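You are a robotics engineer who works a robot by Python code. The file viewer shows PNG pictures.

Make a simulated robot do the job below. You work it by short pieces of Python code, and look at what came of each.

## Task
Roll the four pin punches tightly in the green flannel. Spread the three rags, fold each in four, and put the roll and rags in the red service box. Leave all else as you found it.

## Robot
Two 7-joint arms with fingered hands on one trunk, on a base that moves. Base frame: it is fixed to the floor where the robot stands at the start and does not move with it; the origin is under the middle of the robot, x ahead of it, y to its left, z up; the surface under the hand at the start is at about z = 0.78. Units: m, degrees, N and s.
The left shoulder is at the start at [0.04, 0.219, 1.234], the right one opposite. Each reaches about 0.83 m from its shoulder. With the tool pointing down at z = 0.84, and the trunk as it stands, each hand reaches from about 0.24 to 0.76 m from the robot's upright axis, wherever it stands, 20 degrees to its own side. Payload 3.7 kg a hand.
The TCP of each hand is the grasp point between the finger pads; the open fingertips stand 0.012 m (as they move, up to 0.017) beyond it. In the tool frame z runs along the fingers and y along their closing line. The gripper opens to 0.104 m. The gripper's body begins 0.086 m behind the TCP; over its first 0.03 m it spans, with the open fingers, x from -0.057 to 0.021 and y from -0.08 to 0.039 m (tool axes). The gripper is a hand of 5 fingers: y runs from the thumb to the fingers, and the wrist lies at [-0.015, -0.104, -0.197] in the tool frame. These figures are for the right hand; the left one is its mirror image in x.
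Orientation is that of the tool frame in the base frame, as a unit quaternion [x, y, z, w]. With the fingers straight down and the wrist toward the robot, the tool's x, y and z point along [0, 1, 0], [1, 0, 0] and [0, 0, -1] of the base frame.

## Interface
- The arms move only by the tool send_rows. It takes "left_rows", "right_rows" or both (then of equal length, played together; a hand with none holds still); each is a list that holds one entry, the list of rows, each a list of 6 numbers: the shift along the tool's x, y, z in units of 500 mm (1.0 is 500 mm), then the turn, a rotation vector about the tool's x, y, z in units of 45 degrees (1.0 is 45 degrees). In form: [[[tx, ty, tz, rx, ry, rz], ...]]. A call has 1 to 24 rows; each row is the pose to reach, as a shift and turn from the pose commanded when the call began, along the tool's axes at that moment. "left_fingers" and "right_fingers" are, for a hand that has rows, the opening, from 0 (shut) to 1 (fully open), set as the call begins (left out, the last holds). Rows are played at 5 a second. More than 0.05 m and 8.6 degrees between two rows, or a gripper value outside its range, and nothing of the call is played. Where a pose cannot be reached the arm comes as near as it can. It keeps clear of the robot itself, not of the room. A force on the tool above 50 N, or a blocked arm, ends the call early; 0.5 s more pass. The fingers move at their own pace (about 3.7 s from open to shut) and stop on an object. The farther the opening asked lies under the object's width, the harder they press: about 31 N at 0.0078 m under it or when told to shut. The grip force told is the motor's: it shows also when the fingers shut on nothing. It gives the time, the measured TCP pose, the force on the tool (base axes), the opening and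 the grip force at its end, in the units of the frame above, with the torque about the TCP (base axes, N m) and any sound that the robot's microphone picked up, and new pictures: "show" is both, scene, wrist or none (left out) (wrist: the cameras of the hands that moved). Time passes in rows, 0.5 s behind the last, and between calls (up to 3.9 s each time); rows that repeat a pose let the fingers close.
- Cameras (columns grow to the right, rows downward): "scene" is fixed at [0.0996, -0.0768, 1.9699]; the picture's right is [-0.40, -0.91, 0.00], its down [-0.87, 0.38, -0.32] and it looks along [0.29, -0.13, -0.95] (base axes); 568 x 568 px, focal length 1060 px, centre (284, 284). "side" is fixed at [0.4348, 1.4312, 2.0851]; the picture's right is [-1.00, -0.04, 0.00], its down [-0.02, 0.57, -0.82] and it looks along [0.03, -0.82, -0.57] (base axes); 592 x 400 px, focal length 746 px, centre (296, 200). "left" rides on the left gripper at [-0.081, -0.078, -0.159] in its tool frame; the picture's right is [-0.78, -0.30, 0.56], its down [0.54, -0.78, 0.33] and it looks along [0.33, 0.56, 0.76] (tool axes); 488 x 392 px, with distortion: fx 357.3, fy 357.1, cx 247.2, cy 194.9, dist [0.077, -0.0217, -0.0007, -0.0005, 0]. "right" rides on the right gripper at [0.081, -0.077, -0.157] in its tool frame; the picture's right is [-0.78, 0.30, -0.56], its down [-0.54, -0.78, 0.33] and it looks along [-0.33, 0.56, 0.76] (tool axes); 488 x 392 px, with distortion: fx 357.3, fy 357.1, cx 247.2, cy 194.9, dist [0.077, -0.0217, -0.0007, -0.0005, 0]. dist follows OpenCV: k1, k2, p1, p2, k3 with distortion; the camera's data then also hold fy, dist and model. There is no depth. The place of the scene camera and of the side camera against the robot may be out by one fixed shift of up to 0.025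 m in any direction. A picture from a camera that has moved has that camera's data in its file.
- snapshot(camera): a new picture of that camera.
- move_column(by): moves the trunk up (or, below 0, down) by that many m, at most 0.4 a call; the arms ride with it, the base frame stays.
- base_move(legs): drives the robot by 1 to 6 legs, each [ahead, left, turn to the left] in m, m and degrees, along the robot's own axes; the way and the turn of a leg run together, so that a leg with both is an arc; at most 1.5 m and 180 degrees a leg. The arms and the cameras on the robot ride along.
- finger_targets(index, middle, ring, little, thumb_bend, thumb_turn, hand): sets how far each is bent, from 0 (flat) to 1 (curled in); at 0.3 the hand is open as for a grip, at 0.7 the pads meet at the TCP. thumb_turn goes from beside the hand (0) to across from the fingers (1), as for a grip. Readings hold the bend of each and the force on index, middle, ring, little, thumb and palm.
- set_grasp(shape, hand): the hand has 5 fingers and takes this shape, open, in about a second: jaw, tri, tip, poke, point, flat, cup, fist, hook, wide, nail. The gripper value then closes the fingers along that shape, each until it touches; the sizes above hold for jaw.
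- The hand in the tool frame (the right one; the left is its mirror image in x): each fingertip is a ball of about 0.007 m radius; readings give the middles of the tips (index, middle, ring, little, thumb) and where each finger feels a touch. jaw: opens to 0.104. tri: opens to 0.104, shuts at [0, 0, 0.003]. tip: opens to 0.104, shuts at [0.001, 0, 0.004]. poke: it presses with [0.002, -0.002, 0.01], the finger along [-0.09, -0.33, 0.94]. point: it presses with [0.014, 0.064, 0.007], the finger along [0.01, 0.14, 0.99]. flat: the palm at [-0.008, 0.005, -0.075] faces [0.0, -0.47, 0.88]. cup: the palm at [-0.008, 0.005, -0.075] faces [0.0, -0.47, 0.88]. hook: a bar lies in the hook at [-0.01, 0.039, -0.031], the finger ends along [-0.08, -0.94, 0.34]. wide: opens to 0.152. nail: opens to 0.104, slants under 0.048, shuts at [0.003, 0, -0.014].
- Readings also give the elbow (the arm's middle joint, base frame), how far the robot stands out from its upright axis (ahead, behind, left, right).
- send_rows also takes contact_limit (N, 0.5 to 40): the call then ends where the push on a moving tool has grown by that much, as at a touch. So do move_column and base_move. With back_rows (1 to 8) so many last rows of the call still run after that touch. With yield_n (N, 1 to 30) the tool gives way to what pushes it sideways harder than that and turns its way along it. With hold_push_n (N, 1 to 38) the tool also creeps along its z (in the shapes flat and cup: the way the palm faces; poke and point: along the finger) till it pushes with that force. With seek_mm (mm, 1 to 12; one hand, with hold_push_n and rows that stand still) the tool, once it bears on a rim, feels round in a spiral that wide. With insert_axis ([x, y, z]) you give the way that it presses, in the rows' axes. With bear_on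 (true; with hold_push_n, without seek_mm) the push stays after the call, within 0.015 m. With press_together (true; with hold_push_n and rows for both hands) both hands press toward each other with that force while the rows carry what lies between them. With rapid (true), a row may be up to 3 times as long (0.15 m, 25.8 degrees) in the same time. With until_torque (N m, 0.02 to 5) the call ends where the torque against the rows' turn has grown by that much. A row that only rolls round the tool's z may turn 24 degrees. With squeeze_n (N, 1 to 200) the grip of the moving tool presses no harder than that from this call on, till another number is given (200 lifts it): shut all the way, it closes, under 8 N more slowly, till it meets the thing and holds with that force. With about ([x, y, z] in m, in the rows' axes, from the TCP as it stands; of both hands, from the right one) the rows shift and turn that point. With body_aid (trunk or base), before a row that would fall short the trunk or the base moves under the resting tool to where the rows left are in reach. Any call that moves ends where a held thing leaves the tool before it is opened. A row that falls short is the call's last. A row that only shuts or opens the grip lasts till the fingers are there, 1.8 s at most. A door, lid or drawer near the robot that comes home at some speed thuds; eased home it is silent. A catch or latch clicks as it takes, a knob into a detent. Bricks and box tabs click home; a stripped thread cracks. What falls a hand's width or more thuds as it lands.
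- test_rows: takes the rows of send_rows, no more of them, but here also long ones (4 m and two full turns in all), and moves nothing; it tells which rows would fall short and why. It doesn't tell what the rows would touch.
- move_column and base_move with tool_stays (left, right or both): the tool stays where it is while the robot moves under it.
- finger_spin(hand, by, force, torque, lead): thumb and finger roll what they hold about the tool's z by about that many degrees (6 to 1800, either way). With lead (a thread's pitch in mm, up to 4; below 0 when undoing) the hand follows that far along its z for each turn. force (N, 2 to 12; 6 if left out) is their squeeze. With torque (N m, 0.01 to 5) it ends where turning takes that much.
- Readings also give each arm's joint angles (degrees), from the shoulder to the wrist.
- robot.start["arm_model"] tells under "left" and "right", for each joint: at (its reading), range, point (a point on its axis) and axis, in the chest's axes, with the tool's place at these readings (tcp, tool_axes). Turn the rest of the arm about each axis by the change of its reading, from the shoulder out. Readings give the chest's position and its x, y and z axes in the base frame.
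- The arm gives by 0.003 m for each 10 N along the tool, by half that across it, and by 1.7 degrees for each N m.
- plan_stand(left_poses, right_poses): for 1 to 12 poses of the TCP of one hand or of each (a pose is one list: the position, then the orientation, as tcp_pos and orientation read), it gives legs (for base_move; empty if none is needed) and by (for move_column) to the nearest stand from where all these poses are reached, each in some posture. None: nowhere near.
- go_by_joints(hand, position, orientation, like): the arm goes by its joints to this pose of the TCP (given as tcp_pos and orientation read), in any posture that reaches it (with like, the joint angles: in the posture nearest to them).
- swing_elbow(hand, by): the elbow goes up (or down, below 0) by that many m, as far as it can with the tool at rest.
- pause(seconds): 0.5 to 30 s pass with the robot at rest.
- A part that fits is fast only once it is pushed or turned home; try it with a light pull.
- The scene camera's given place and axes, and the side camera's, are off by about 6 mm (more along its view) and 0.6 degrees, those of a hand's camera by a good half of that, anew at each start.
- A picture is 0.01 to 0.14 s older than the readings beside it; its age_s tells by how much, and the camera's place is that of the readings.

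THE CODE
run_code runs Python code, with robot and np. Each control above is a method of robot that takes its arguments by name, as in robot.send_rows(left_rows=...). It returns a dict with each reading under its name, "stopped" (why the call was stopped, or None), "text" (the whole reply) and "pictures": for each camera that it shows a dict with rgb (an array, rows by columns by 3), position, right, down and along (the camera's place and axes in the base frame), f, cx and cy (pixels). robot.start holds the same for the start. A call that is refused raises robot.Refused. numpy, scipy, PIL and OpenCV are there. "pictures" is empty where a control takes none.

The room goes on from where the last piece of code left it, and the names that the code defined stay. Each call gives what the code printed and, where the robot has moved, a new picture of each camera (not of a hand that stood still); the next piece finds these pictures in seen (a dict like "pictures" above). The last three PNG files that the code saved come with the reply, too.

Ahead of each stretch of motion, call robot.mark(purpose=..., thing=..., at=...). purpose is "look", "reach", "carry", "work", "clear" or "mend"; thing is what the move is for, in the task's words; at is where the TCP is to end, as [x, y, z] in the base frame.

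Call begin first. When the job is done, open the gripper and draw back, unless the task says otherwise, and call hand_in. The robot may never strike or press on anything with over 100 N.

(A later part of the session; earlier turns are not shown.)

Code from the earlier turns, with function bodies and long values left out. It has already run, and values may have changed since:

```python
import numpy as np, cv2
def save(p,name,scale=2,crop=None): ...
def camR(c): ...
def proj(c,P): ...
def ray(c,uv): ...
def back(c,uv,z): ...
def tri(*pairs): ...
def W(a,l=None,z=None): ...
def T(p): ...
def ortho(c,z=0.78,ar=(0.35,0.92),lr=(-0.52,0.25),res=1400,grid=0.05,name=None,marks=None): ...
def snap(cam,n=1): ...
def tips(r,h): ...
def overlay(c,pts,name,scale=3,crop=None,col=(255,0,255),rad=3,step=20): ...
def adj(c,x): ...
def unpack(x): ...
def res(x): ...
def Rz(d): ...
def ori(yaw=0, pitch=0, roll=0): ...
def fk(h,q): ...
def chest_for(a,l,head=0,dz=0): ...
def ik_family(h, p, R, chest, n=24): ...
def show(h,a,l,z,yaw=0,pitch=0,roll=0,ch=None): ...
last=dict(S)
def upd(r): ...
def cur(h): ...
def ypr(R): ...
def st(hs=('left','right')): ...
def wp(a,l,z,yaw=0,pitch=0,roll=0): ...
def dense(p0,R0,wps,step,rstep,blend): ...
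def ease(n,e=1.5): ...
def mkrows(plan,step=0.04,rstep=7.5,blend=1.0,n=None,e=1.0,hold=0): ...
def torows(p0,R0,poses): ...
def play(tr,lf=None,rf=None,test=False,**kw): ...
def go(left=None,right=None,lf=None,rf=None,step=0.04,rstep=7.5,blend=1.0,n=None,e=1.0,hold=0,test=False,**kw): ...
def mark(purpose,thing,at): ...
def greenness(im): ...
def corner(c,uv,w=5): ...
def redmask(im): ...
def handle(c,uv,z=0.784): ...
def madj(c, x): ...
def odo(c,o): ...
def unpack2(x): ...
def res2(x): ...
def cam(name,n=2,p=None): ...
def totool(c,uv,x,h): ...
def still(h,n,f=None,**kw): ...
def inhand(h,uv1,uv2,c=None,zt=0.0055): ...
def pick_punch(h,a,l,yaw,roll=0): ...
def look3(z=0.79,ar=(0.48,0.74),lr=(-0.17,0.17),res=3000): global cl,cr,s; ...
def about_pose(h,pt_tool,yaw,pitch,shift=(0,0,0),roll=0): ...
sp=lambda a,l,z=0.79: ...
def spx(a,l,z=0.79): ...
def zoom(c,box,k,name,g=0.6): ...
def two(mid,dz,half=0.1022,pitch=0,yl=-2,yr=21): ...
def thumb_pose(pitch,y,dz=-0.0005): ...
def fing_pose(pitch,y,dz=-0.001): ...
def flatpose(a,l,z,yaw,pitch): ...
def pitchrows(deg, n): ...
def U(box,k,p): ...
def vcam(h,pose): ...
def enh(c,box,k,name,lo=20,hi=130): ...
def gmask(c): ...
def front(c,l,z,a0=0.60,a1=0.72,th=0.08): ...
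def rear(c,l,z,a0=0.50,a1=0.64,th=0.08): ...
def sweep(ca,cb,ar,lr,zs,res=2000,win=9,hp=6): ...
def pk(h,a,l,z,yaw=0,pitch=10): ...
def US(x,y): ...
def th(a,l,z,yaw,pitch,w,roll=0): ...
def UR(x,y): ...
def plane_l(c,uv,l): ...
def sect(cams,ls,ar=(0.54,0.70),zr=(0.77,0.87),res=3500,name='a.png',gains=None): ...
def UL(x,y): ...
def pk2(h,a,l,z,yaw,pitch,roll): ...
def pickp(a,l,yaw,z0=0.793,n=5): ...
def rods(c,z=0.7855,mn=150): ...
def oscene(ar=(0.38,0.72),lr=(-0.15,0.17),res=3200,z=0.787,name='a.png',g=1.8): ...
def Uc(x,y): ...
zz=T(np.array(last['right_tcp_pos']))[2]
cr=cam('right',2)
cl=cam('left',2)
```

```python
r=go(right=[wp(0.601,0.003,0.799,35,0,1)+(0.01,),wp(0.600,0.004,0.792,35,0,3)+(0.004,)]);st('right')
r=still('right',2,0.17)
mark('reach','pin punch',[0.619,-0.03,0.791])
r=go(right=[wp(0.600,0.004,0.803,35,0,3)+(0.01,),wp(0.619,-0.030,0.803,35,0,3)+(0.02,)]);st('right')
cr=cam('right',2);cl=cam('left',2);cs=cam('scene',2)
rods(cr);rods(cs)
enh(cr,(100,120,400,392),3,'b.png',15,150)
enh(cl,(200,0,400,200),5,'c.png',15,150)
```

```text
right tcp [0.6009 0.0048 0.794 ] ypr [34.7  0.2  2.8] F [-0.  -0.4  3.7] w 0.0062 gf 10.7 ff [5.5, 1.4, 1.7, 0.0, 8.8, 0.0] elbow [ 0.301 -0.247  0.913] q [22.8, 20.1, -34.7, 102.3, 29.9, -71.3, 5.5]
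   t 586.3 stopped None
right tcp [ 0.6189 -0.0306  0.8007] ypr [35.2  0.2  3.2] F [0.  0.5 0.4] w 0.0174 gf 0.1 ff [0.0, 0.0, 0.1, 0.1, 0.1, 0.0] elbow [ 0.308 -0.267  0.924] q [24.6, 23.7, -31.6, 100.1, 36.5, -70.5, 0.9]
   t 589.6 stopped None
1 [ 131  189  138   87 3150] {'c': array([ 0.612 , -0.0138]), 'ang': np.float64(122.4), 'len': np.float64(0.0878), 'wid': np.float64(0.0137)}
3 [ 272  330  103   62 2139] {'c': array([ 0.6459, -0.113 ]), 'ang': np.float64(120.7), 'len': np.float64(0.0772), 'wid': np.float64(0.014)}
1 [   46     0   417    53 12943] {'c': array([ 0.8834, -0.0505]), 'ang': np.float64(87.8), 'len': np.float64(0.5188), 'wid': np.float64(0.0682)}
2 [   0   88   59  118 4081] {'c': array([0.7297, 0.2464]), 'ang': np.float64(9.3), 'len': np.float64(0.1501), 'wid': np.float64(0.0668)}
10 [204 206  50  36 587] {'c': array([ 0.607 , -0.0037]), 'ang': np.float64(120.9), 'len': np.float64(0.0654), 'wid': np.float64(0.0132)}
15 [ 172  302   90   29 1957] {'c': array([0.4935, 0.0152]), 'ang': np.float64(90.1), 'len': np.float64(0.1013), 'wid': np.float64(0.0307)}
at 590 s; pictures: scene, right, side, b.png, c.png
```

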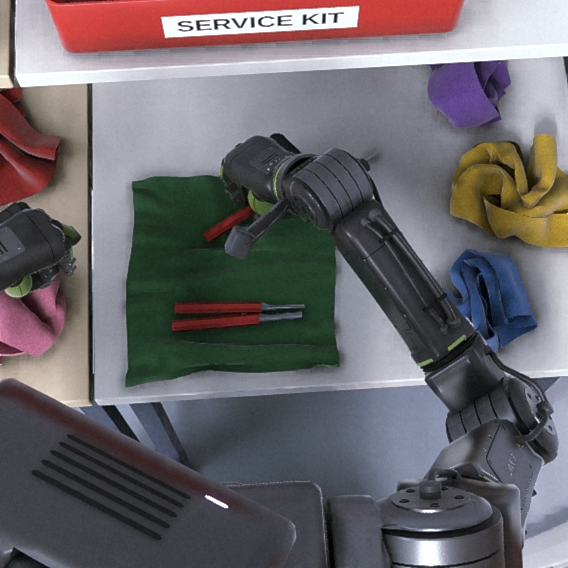

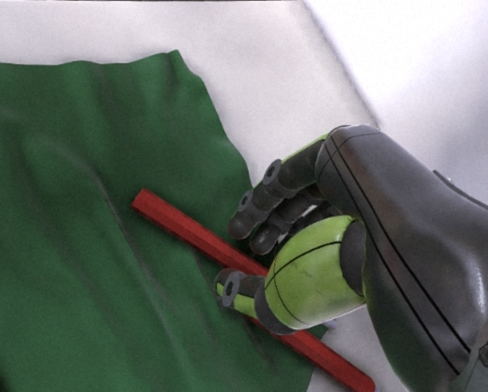

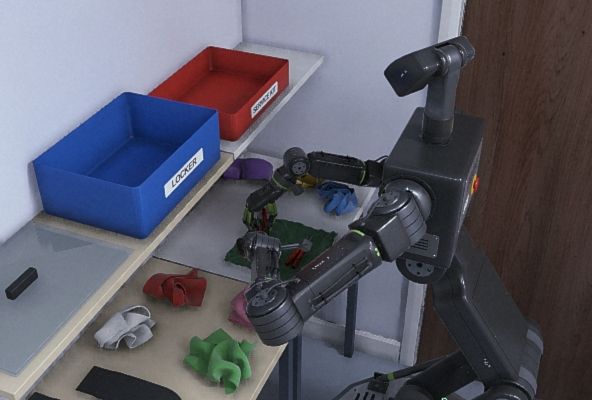

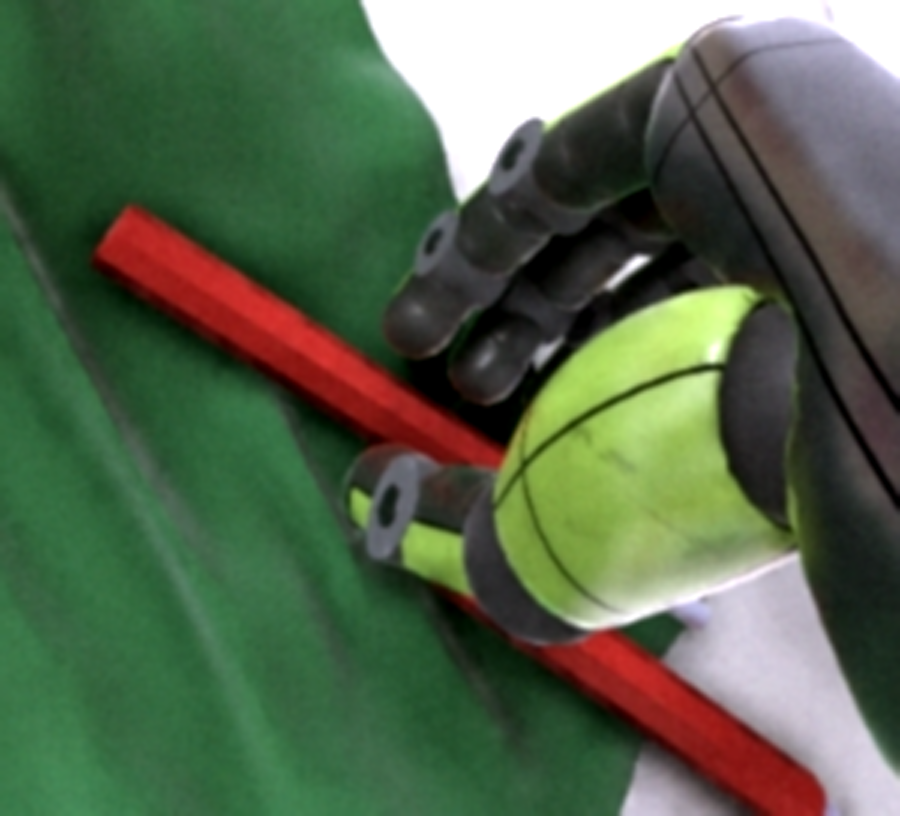

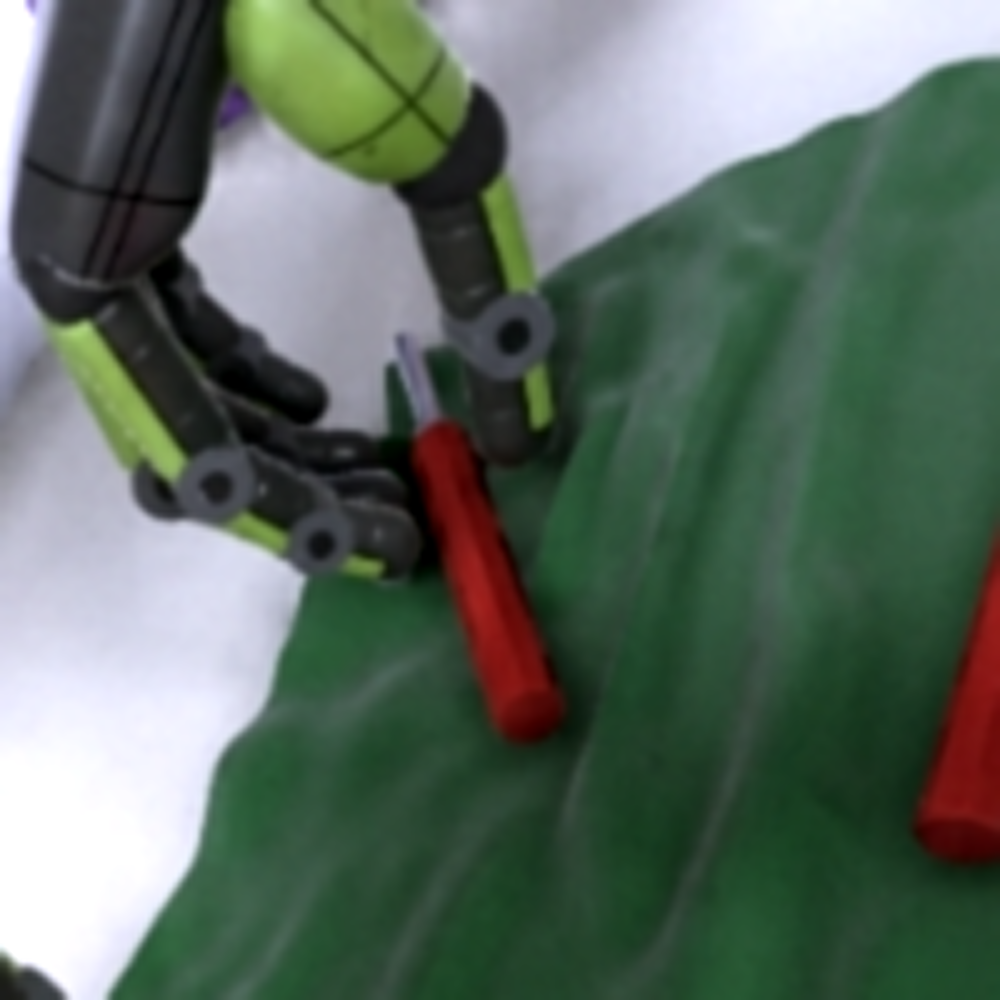

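```python
r=go(right=[wp(0.621,-0.028,0.7895,37.5,0,3)+(0.005,)],contact_limit=5)
r=still('right',3,None,hold_push_n=6);st('right')
zz=T(np.array(last['right_tcp_pos']))[2]
if zz<0.7912:
    r=still('right',4,0.0,squeeze_n=10,hold_push_n=6);st('right')
    mark('carry','pin punch',[0.515,0.006,0.805])
    r=go(right=[wp(0.621,-0.028,0.812,37.5,0,3)+(0.008,),wp(0.515,0.005,0.814,5,0,3)+(0.02,),wp(0.515,0.005,0.8065,5,0,3)+(0.004,)]);st('right')
cr=cam('right',2);cl=cam('left',2);cs=cam('scene',2)
rods(cr,0.80);rods(cl,0.80);rods(cr);rods(cl)
enh(cr,(0,120,360,392),3,'b.png',15,150)
enh(cl,(300,20,488,220),5,'c.png',15,150)
```

```text
right tcp [ 0.6217 -0.0271  0.789 ] ypr [37.3  0.   3. ] F [-0.2 -0.5  6.1] w 0.0187 gf 0.0 ff [0.1, 0.1, 0.0, 0.0, 0.0, 0.0] elbow [ 0.31  -0.264  0.924] q [25.0, 23.2, -32.6, 97.1, 37.8, -68.5, -2.2]
   t 591.9 stopped None
right tcp [ 0.6217 -0.0269  0.7892] ypr [37.3  0.1  3.1] F [-0.2  0.5  6.3] w 0.0057 gf 9.7 ff [6.5, 2.8, 1.2, 0.1, 10.6, 0.1] elbow [ 0.31  -0.264  0.924] q [25.0, 23.2, -32.5, 97.1, 37.9, -68.4, -2.3]
   t 593.4 stopped None
right tcp [0.514  0.0048 0.8043] ypr [ 5.4 -0.4  2.9] F [-0.1  0.5 -0.8] w 0.0047 gf 10.6 ff [6.4, 2.6, 1.2, 0.0, 10.2, 0.1] elbow [ 0.224 -0.22   0.88 ] q [7.2, 15.1, -37.6, 123.0, -2.6, -87.6, 37.2]
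   t 596.2 stopped None
1 [ 142  179  119   86 2997] {'c': array([0.5145, 0.028 ]), 'ang': np.float64(86.8), 'len': np.float64(0.0725), 'wid': np.float64(0.0147)}
2 [ 122  213  149  117 2993] {'c': array([0.4929, 0.0167]), 'ang': np.float64(85.6), 'len': np.float64(0.0915), 'wid': np.float64(0.0108)}
3 [  91  240  171  111 4768] {'c': array([0.478 , 0.0197]), 'ang': np.float64(91.7), 'len': np.float64(0.0922), 'wid': np.float64(0.0116)}
1 [289  52  21  37 287] {'c': array([ 0.6248, -0.0778]), 'ang': np.float64(122.9), 'len': np.float64(0.0821), 'wid': np.float64(0.0103)}
2 [ 414   57   34  116 2034] {'c': array([0.4775, 0.0243]), 'ang': np.float64(91.7), 'len': np.float64(0.101), 'wid': np.float64(0.011)}
3 [ 384   59   45  112 1486] {'c': array([0.4938, 0.0208]), 'ang': np.float64(86.3), 'len': np.float64(0.1017), 'wid': np.float64(0.0105)}
4 [ 353   69   38   98 1487] {'c': array([0.5171, 0.018 ]), 'ang': np.float64(88.1), 'len': np.float64(0.0932), 'wid': np.float64(0.0156)}
5 [  70  345   97   47 2143] {'c': array([0.7008, 0.2577]), 'ang': np.float64(6.2), 'len': np.float64(0.1324), 'wid': np.float64(0.0303)}
6 [339 383  39   9 208] {'c': array([0.492, 0.206]), 'ang': np.float64(23.0), 'len': np.float64(0.0196), 'wid': np.float64(0.0031)}
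1 [ 142  179  119   86 2997] {'c': array([0.5221, 0.0245]), 'ang': np.float64(86.8), 'len': np.float64(0.0787), 'wid': np.float64(0.016)}
2 [ 122  213  149  117 2993] {'c': array([0.4987, 0.0123]), 'ang': np.float64(85.6), 'len': np.float64(0.0993), 'wid': np.float64(0.0117)}
3 [  91  240  171  111 4768] {'c': array([0.4825, 0.0155]), 'ang': np.float64(91.7), 'len': np.float64(0.1), 'wid': np.float64(0.0126)}
1 [289  52  21  37 287] {'c': array([ 0.6417, -0.0997]), 'ang': np.float64(122.9), 'len': np.float64(0.0882), 'wid': np.float64(0.011)}
2 [ 414   57   34  116 2034] {'c': array([0.4834, 0.0101]), 'ang': np.float64(91.7), 'len': np.float64(0.1085), 'wid': np.float64(0.0118)}
3 [ 384   59   45  112 1486] {'c': array([0.501 , 0.0063]), 'ang': np.float64(86.3), 'len': np.float64(0.1092), 'wid': np.float64(0.0113)}
4 [ 353   69   38   98 1487] {'c': array([0.5259, 0.0033]), 'ang': np.float64(88.1), 'len': np.float64(0.1001), 'wid': np.float64(0.0167)}
5 [  70  345   97   47 2143] {'c': array([0.7233, 0.2608]), 'ang': np.float64(6.2), 'len': np.float64(0.1422), 'wid': np.float64(0.0325)}
6 [339 383  39   9 208] {'c': array([0.4989, 0.2053]), 'ang': np.float64(23.0), 'len': np.float64(0.021), 'wid': np.float64(0.0033)}
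at 596 s; pictures: scene, right, side, b.png, c.png
```

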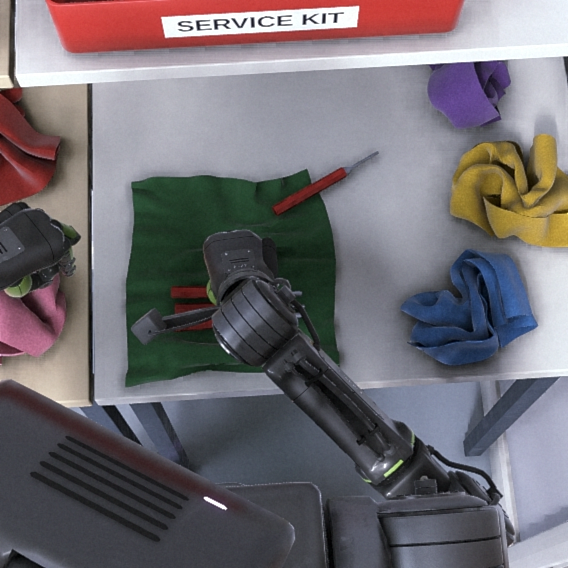

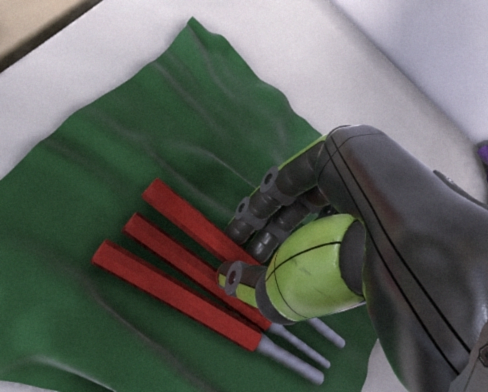

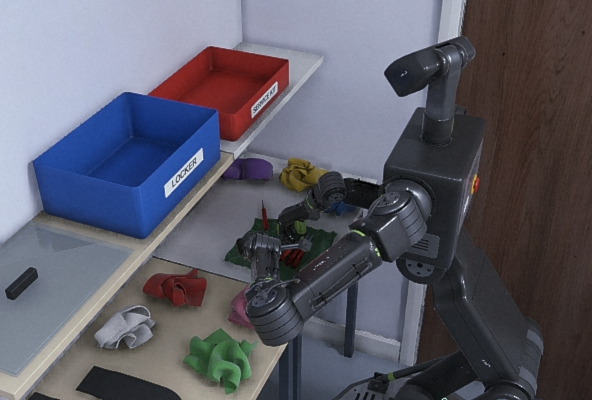

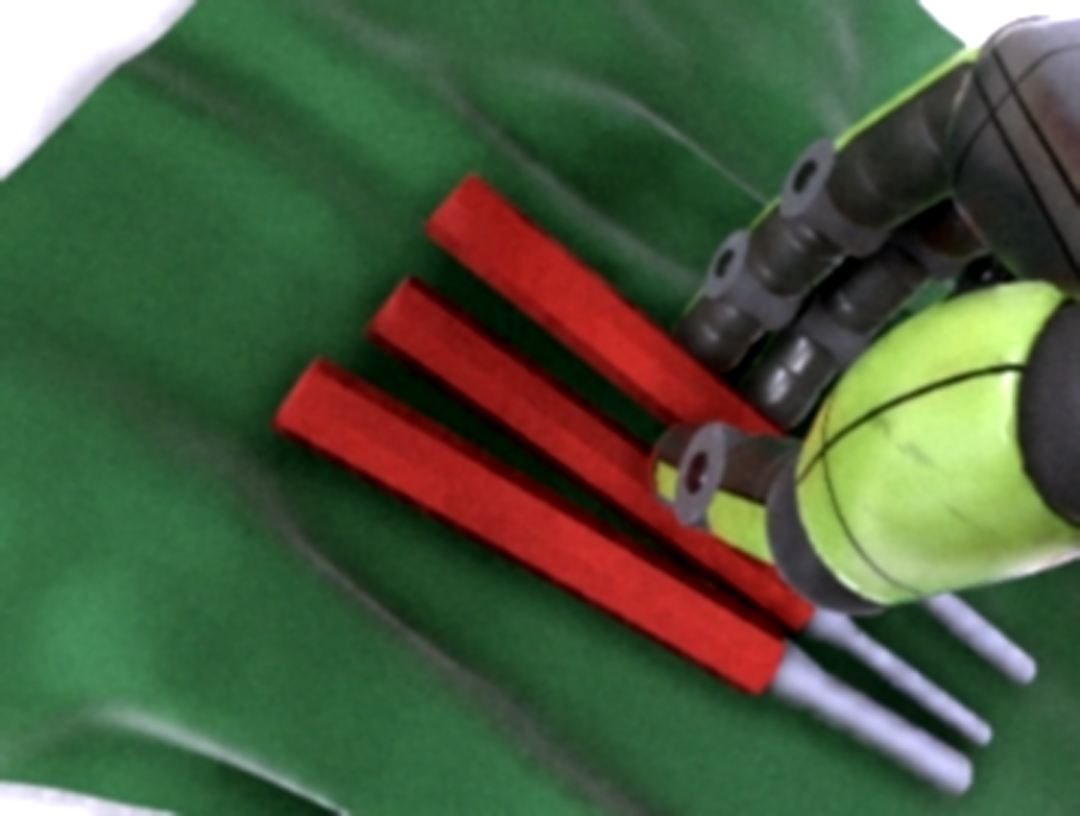

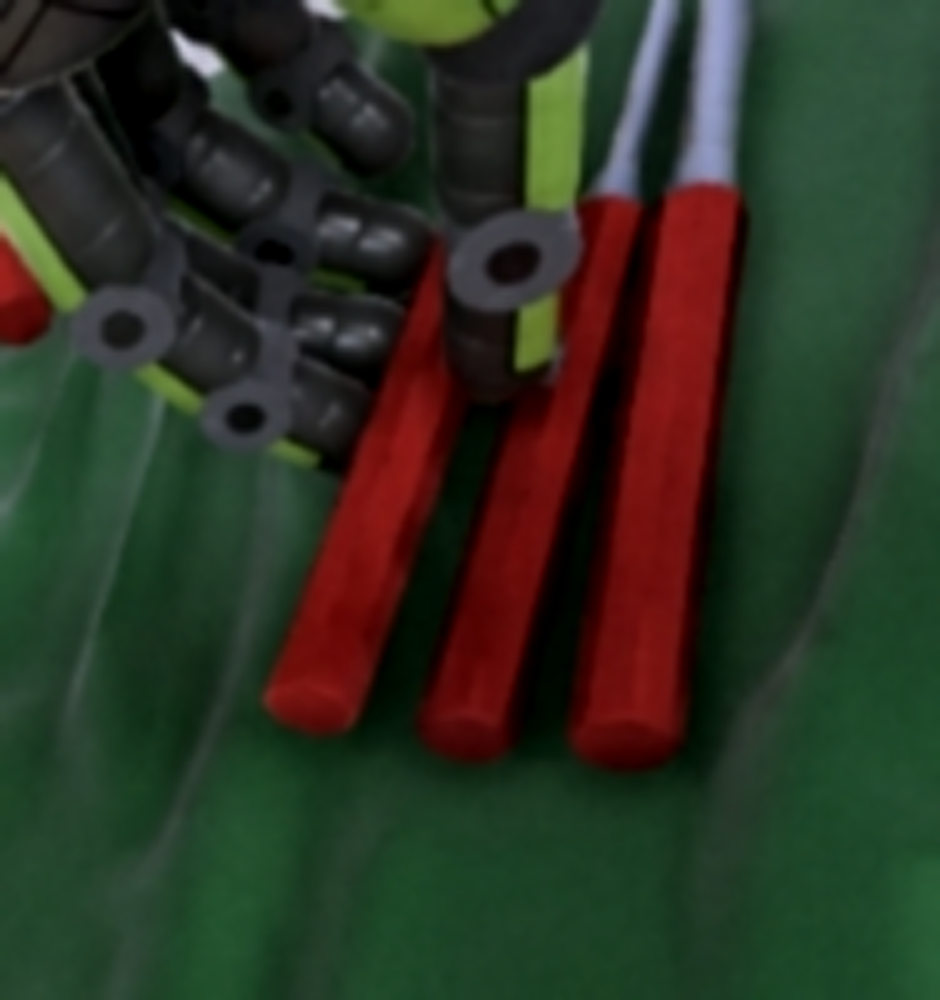

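```python
r=go(right=[wp(0.5128,0.005,0.8048,6.5,0,3)+(0.002,)]);st('right')
r=still('right',3,0.15);st('right')
mark('reach','pin punch',[0.501,0.035,0.792])
r=go(right=[wp(0.512,0.007,0.812,6,0,3)+(0.008,),wp(0.503,0.035,0.812,4,0,3)+(0.015,)],rf=0.55,hold=2);st('right')
cr=cam('right',2);cl=cam('left',2);cs=cam('scene',2)
rods(cr);rods(cl)
enh(cr,(0,120,360,392),3,'b.png',15,150)
enh(cl,(300,20,488,220),5,'c.png',15,150)
```

```text
right tcp [0.5126 0.0043 0.8041] ypr [ 6.2 -0.1  2.8] F [ 0.1  0.4 -0.7] w 0.0047 gf 10.5 ff [6.3, 2.5, 1.1, 0.1, 10.1, 0.1] elbow [ 0.223 -0.223  0.881] q [7.1, 15.6, -37.7, 123.2, -2.2, -87.1, 36.7]
   t 597.1 stopped None
right tcp [0.5128 0.0045 0.8046] ypr [ 6.2 -0.1  2.8] F [-0.1  0.3  0.5] w 0.0133 gf 0.1 ff [0.0, 0.0, 0.0, 0.0, 0.1, 0.0] elbow [ 0.224 -0.222  0.881] q [7.2, 15.5, -37.7, 123.3, -2.2, -87.2, 36.7]
   t 598.4 stopped None
right tcp [0.5036 0.035  0.8119] ypr [4.1 0.1 3. ] F [-0.1  0.3  0.4] w 0.0559 gf 0.0 ff [0.0, 0.1, 0.1, 0.0, 0.0, 0.1] elbow [ 0.231 -0.2    0.878] q [8.7, 11.7, -43.1, 122.9, -7.8, -91.1, 41.3]
   t 599.7 stopped None
1 [ 189  207   90   69 1894] {'c': array([0.522 , 0.0306]), 'ang': np.float64(90.5), 'len': np.float64(0.0653), 'wid': np.float64(0.0135)}
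2 [ 151  232  114   79 4108] {'c': array([0.4928, 0.0338]), 'ang': np.float64(103.5), 'len': np.float64(0.0696), 'wid': np.float64(0.0335)}
1 [ 383   59   44  112 1780] {'c': array([0.5019, 0.0062]), 'ang': np.float64(87.0), 'len': np.float64(0.1088), 'wid': np.float64(0.0125)}
2 [ 357   69   39  105 1566] {'c': array([0.5251, 0.0062]), 'ang': np.float64(90.6), 'len': np.float64(0.1094), 'wid': np.float64(0.0131)}
3 [ 413   73   28   99 1473] {'c': array([0.4852, 0.0191]), 'ang': np.float64(95.4), 'len': np.float64(0.0915), 'wid': np.float64(0.013)}
4 [ 78 345  46  30 708] {'c': array([0.7588, 0.2583]), 'ang': np.float64(9.5), 'len': np.float64(0.072), 'wid': np.float64(0.0235)}
6 [  70  367   96   25 1430] {'c': array([0.7204, 0.2652]), 'ang': np.float64(15.0), 'len': np.float64(0.1383), 'wid': np.float64(0.0169)}
7 [335 381  42  11 221] {'c': array([0.5001, 0.2059]), 'ang': np.float64(23.0), 'len': np.float64(0.0228), 'wid': np.float64(0.0034)}
at 600 s; pictures: scene, right, side, b.png, c.png
```

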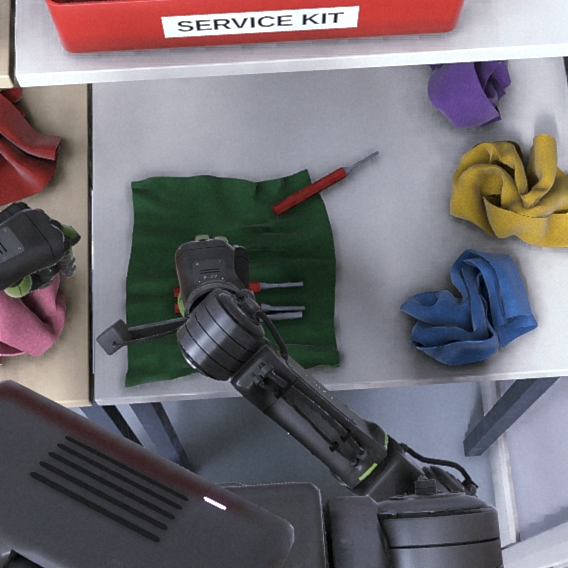

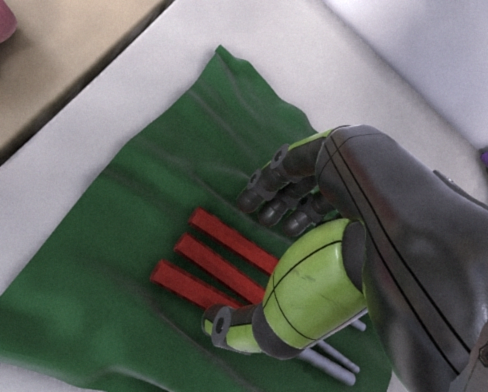

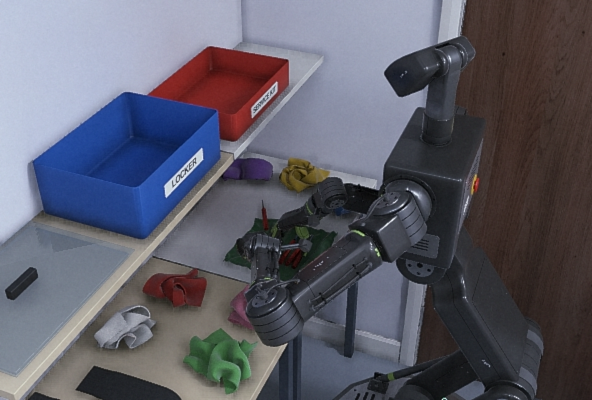

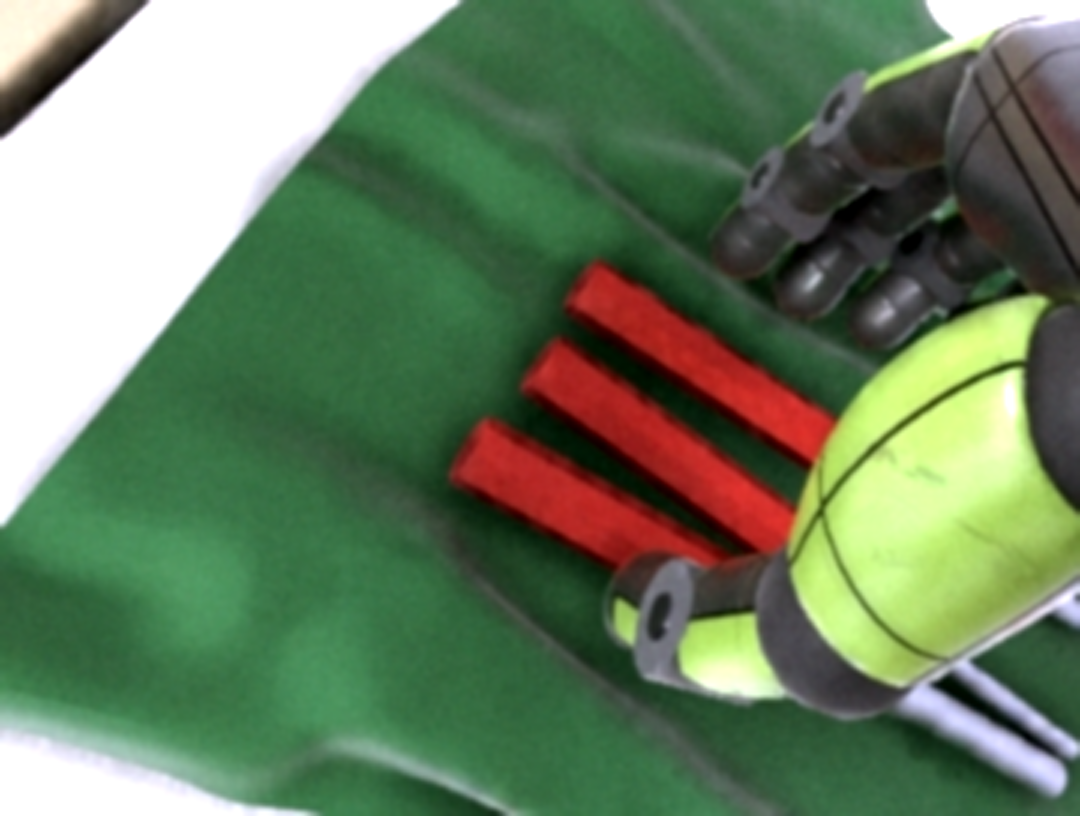

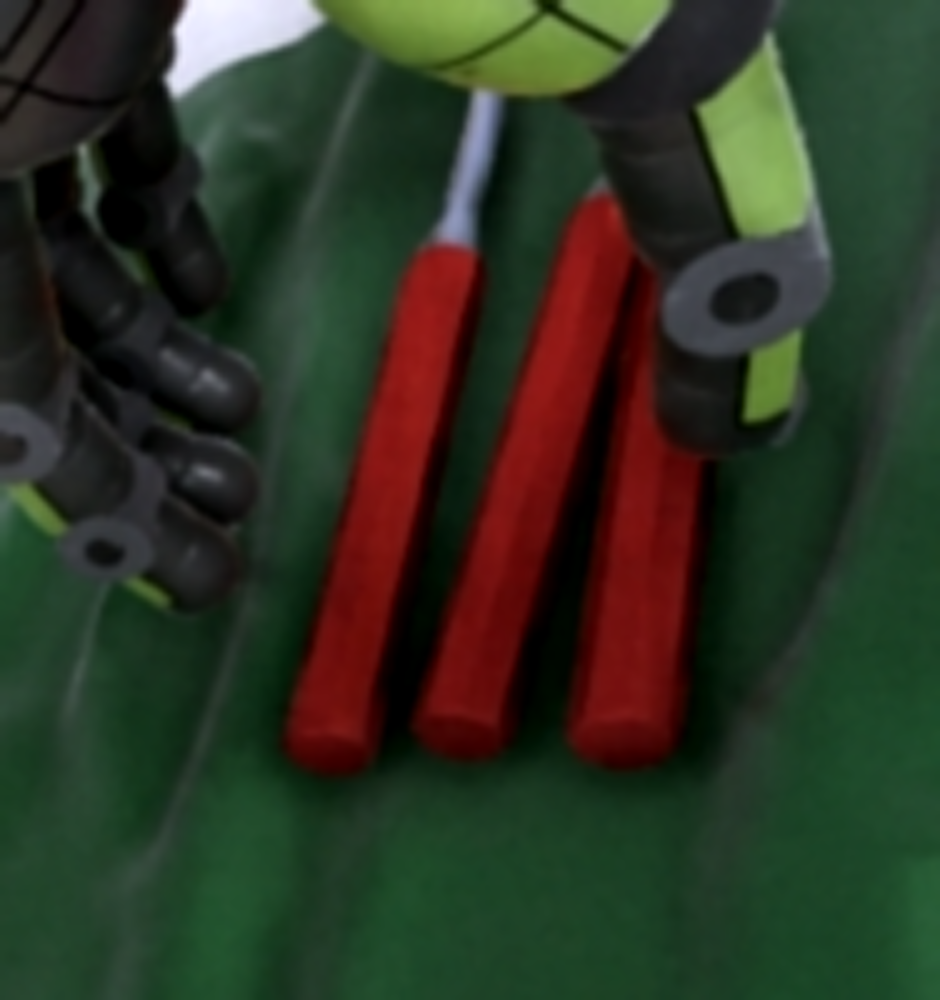

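```python
mark('reach','green flannel',[0.612,0.045,0.79])
Lp=[pk2('left',0.612,0.06,0.83,-68,24,-14), pk2('left',0.612,0.045,0.7925,-68,24,-14)+(0.015,)]
Rp=[wp(0.5048,0.02,0.806,6,0,3)+(0.01,),wp(0.5048,0.02,0.7928,6,0,3)+(0.005,)]
r=go(left=Lp,right=Rp);st('left');st('right')
r=still('left',3,None,hold_push_n=6,bear_on=True);st('left')
mark('work','pin punches',[0.489,0.02,0.793])
r=go(right=[wp(0.489,0.02,0.7928,6,0,3)+(0.003,)],contact_limit=6);st('right');st('left')
cr=cam('right',2);cl=cam('left',2);cs=cam('scene',2)
enh(cr,(0,120,360,392),3,'b.png',15,150)
enh(cl,(200,0,488,392),3,'c.png',15,150)
```

```text
left tcp [0.6144 0.0469 0.7945] ypr [-68.   23.7 -14. ] F [0.  0.5 0.3] w 0.0 gf 0.1 ff [0.0, 0.1, 0.1, 0.0, 0.0, 0.0] elbow [0.4   0.418 1.013] q [52.8, 27.3, -78.4, 72.9, 123.0, -34.3, -61.8]
   t 601.9 stopped None
right tcp [0.5044 0.02   0.7926] ypr [ 5.7 -0.   2.9] F [0.  0.5 0.5] w 0.0559 gf 0.2 ff [0.0, 0.0, 0.1, 0.0, 0.2, 0.1] elbow [ 0.221 -0.219  0.88 ] q [6.7, 15.0, -41.7, 121.8, -5.5, -85.9, 40.4]
   t 601.9 stopped None
left tcp [0.614  0.0454 0.7899] ypr [-68.1  24.  -14. ] F [0.1 0.7 4.3] w 0.0 gf 0.0 ff [0.2, 0.0, 0.0, 0.1, 0.0, 0.0] elbow [0.398 0.415 1.009] q [52.0, 26.7, -77.9, 71.9, 123.1, -34.5, -62.8]
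   t 603.0 stopped None
right tcp [0.4889 0.02   0.7925] ypr [6.1 0.1 2.9] F [1.1 0.2 0.9] w 0.0572 gf 0.0 ff [0.5, 0.0, 0.0, 0.0, 0.0, 0.1] elbow [ 0.209 -0.222  0.879] q [4.7, 15.8, -42.6, 124.1, -6.7, -86.3, 40.7]
   t 604.9 stopped None
left tcp [0.614  0.0451 0.7899] ypr [-68.1  24.1 -13.8] F [-0.4  0.9  6.3] w 0.0 gf 0.1 ff [0.1, 0.1, 0.1, 0.0, 0.0, 0.0] elbow [0.398 0.414 1.009] q [51.9, 26.6, -77.7, 71.7, 123.2, -34.7, -63.1]
   t 604.9 stopped None
at 605 s; pictures: scene, right, left, side, b.png, c.png
```

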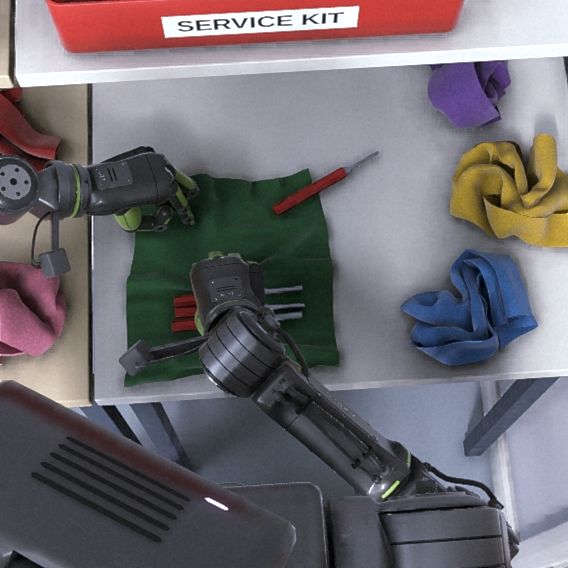

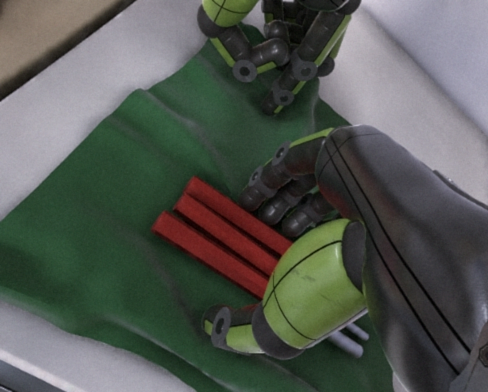

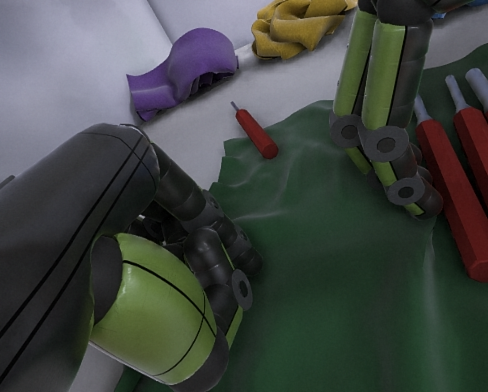

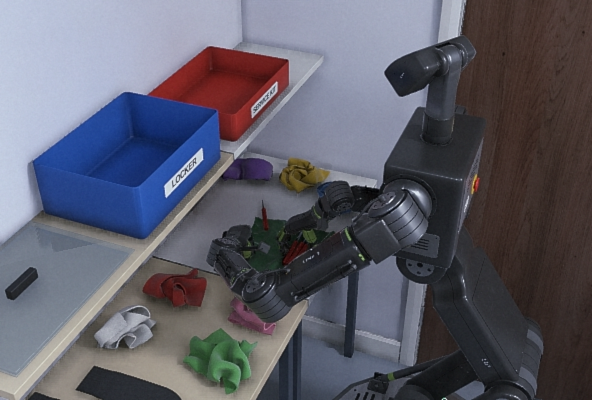

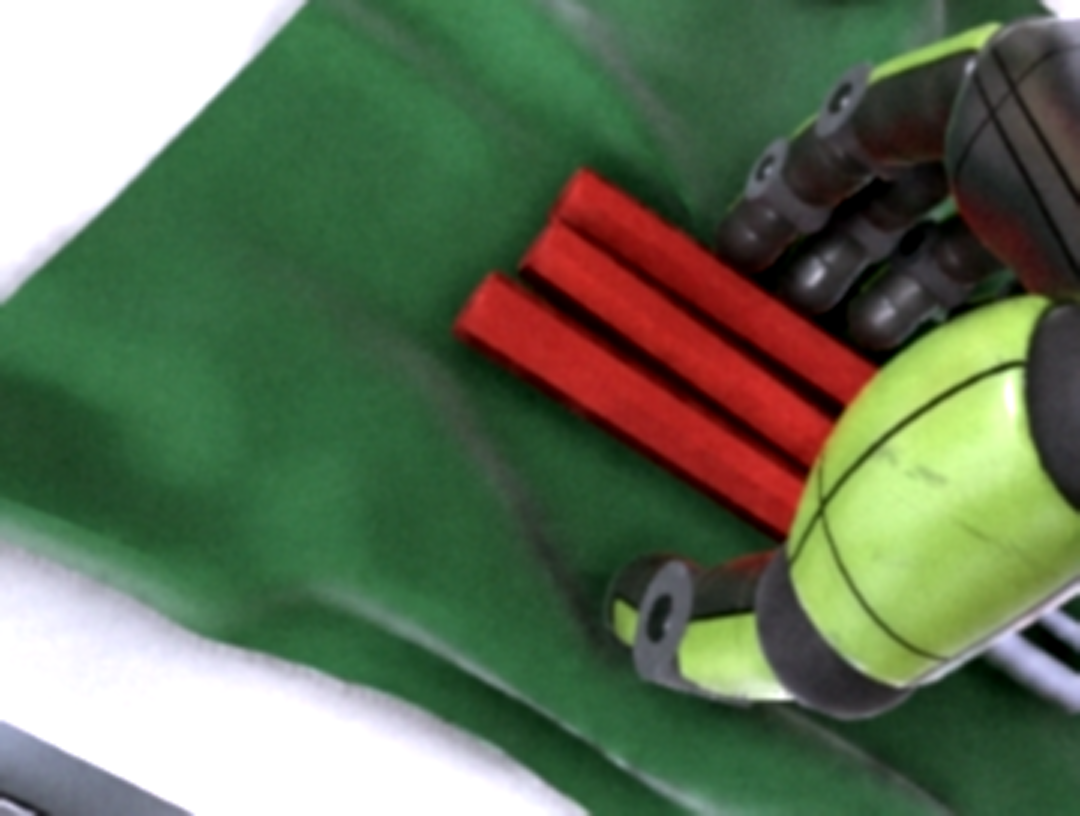

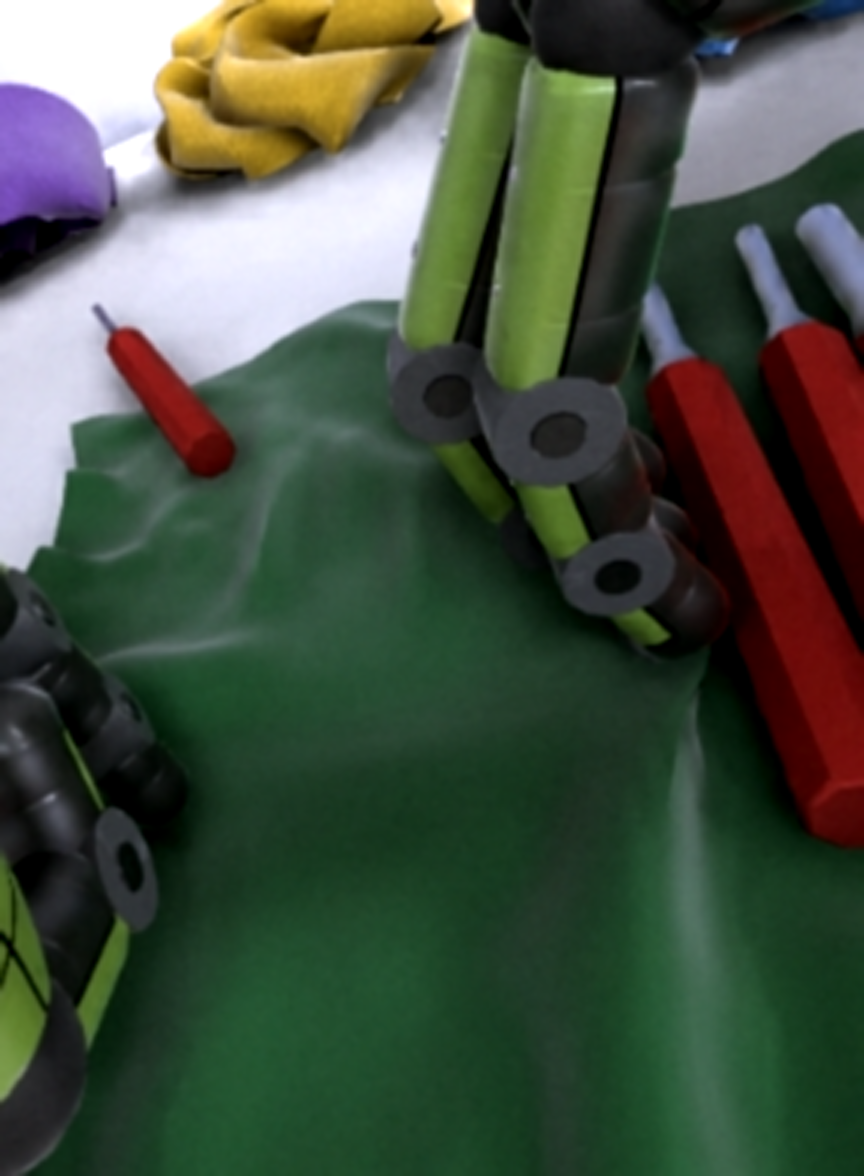

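```python
r=go(right=[wp(0.4955,0.016,0.7928,2,0,3)+(0.002,)],rf=0.33,squeeze_n=5,hold=3);st('right');st('left')
cr=cam('right',2);cl=cam('left',2);cs=cam('scene',2)
enh(cr,(0,120,360,392),3,'b.png',15,150)
enh(cl,(300,0,488,300),4,'c.png',15,150)
```

```text
right tcp [0.4956 0.0158 0.7938] ypr [ 2.3 -0.2  3. ] F [0.5 0.6 1. ] w 0.0356 gf 0.0 ff [0.6, 0.2, 0.0, 0.0, 0.2, 0.1] elbow [ 0.211 -0.215  0.878] q [4.9, 14.4, -41.7, 123.3, -8.6, -87.8, 42.6]
   t 607.0 stopped None
left tcp [0.6141 0.045  0.7895] ypr [-68.1  24.1 -13.8] F [-0.3  0.5  5.9] w 0.0 gf 0.0 ff [0.5, 0.0, 0.0, 0.0, 0.0, 0.1] elbow [0.398 0.414 1.008] q [51.9, 26.5, -77.7, 71.7, 123.2, -34.7, -63.1]
   t 607.0 stopped None
at 607 s; pictures: scene, right, side, b.png, c.png
```

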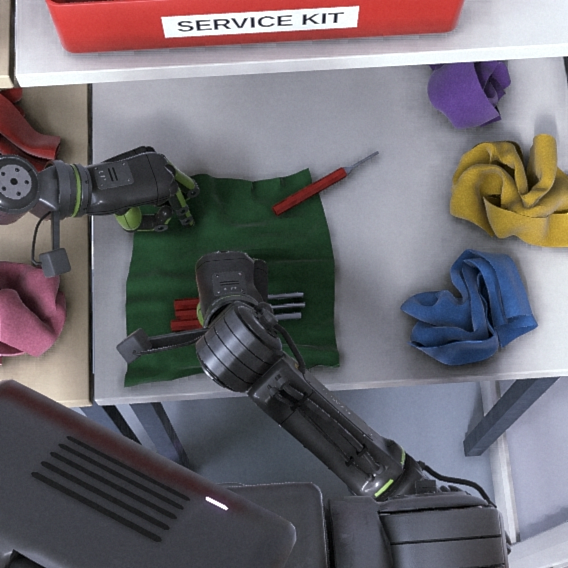

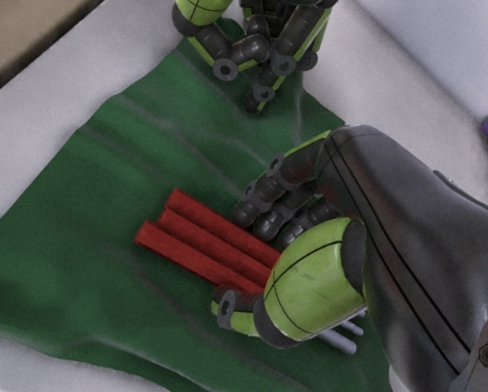

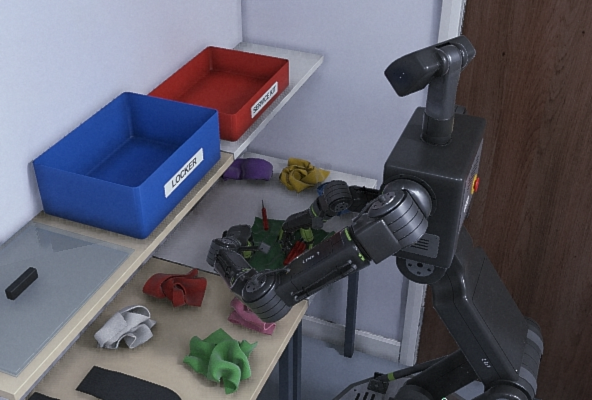

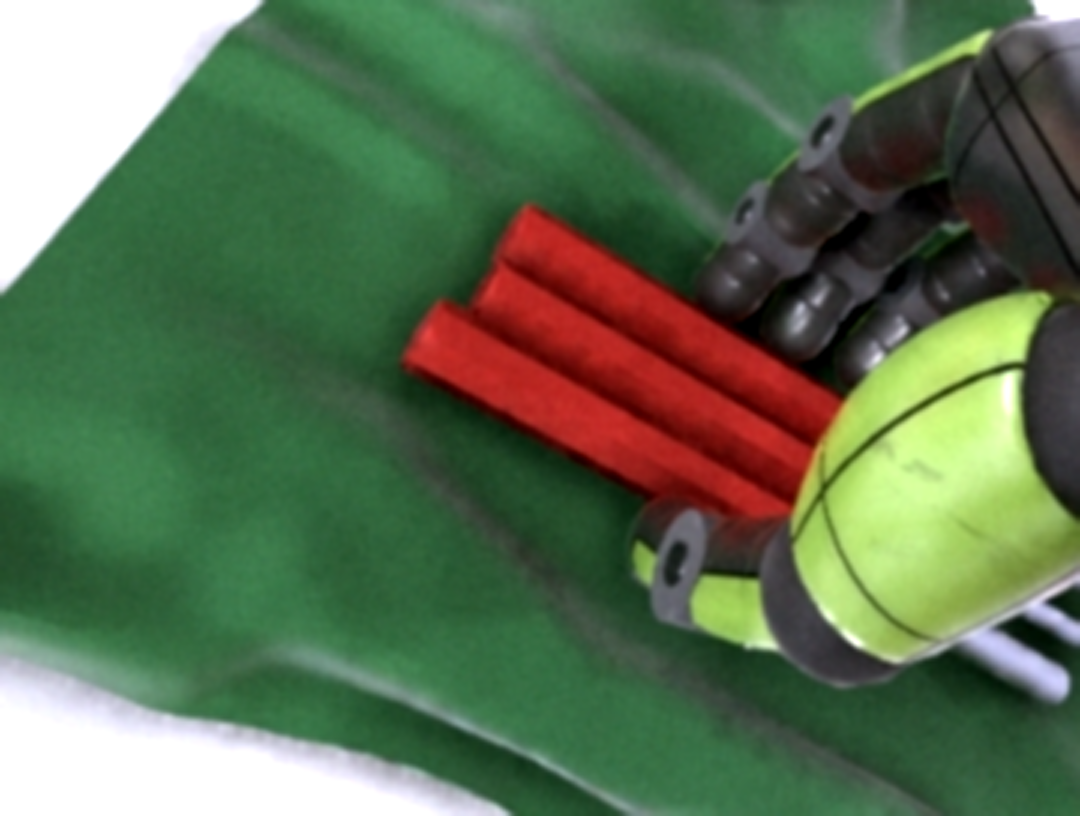

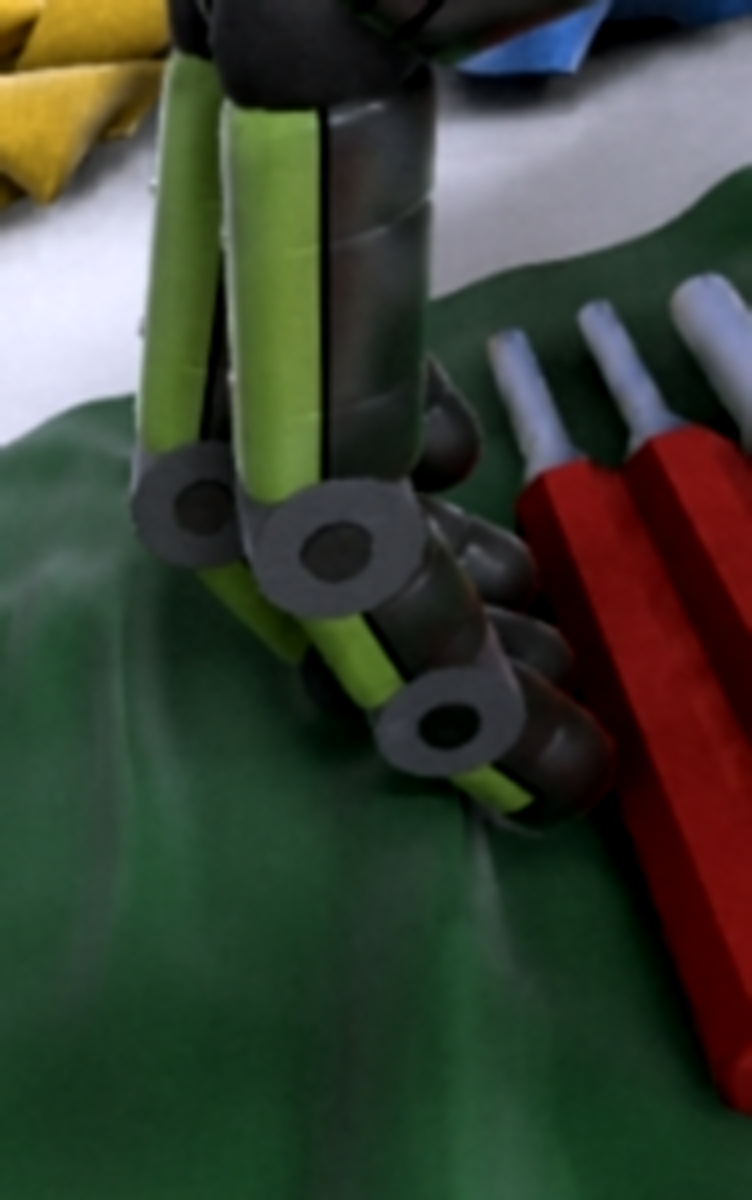

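```python
mark('clear','pin punches',[0.4955,0.016,0.82])
r=go(right=[wp(0.4955,0.016,0.7945,2,0,3)+(0.001,)],left=[pk2('left',0.612,0.045,0.80,-68,24,-14)+(0.006,)],rf=0.42)
rods(cs)
mark('reach','pin punch',[0.647,-0.107,0.79])
r=go(right=[wp(0.4955,0.016,0.82,2,0,3)+(0.012,),wp(0.58,-0.07,0.835,20,0,3)],left=[pk2('left',0.60,0.07,0.84,-64,20,-8),wp(0.53,0.17,0.87,-55,15,0)])
r=go(right=[wp(0.647,-0.107,0.82,34,0,3),wp(0.647,-0.107,0.804,34,0,3)+(0.01,)],rf=0.17);st('right');st('left')
cr=cam('right',2);cl=cam('left',2);cs=cam('scene',3)
rods(cr);rods(cs)
oscene((0.40,0.72),(-0.2,0.14),3000,0.7855,'a.png')
enh(cr,(0,120,400,392),3,'b.png',15,150)
enh(cl,(300,20,488,220),5,'c.png',15,150)
```

```text
1 [   46     0   417    53 12953] {'c': array([ 0.8834, -0.0504]), 'ang': np.float64(87.8), 'len': np.float64(0.5186), 'wid': np.float64(0.0682)}
2 [   0   88   59   71 2011] {'c': array([0.7495, 0.2468]), 'ang': np.float64(27.7), 'len': np.float64(0.111), 'wid': np.float64(0.0523)}
13 [272 168  75  47 865] {'c': array([ 0.6423, -0.1032]), 'ang': np.float64(117.7), 'len': np.float64(0.0996), 'wid': np.float64(0.0131)}
14 [  2 270  22  23 151] {'c': array([0.5504, 0.2513]), 'ang': np.float64(41.8), 'len': np.float64(0.0349), 'wid': np.float64(0.0147)}
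25 [171 297  31  34 766] {'c': array([0.4967, 0.051 ]), 'ang': np.float64(-9.1), 'len': np.float64(0.0406), 'wid': np.float64(0.03)}
right tcp [ 0.6471 -0.1065  0.8039] ypr [34.  -0.3  3.1] F [-0.1  0.3  0.3] w 0.0179 gf 0.1 ff [0.1, 0.1, 0.0, 0.1, 0.0, 0.0] elbow [ 0.311 -0.301  0.945] q [26.5, 30.2, -26.7, 93.8, 46.2, -68.3, -7.3]
   t 612.6 stopped None
left tcp [0.5307 0.1704 0.8706] ypr [-54.8  15.   -0.3] F [0.3 0.1 0. ] w 0.0 gf 0.1 ff [0.1, 0.1, 0.0, 0.0, 0.1, 0.0] elbow [0.323 0.554 1.11 ] q [64.8, 60.2, -92.8, 123.2, 46.4, -26.5, 24.3]
   t 612.6 stopped None
1 [ 136  204  116   72 2544] {'c': array([ 0.635 , -0.0913]), 'ang': np.float64(120.3), 'len': np.float64(0.0714), 'wid': np.float64(0.0141)}
1 [   46     0   417    53 12951] {'c': array([ 0.8834, -0.0504]), 'ang': np.float64(87.8), 'len': np.float64(0.5187), 'wid': np.float64(0.0682)}
2 [   0   88   59  118 4081] {'c': array([0.7295, 0.2464]), 'ang': np.float64(9.2), 'len': np.float64(0.1505), 'wid': np.float64(0.0668)}
8 [272 182  47  34 477] {'c': array([ 0.6348, -0.0868]), 'ang': np.float64(121.3), 'len': np.float64(0.0643), 'wid': np.float64(0.0133)}
11 [ 171  293   91   38 2783] {'c': array([0.4976, 0.0156]), 'ang': np.float64(92.9), 'len': np.float64(0.1039), 'wid': np.float64(0.0376)}
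at 613 s; pictures: scene, right, left, side, a.png, b.png, c.png
```

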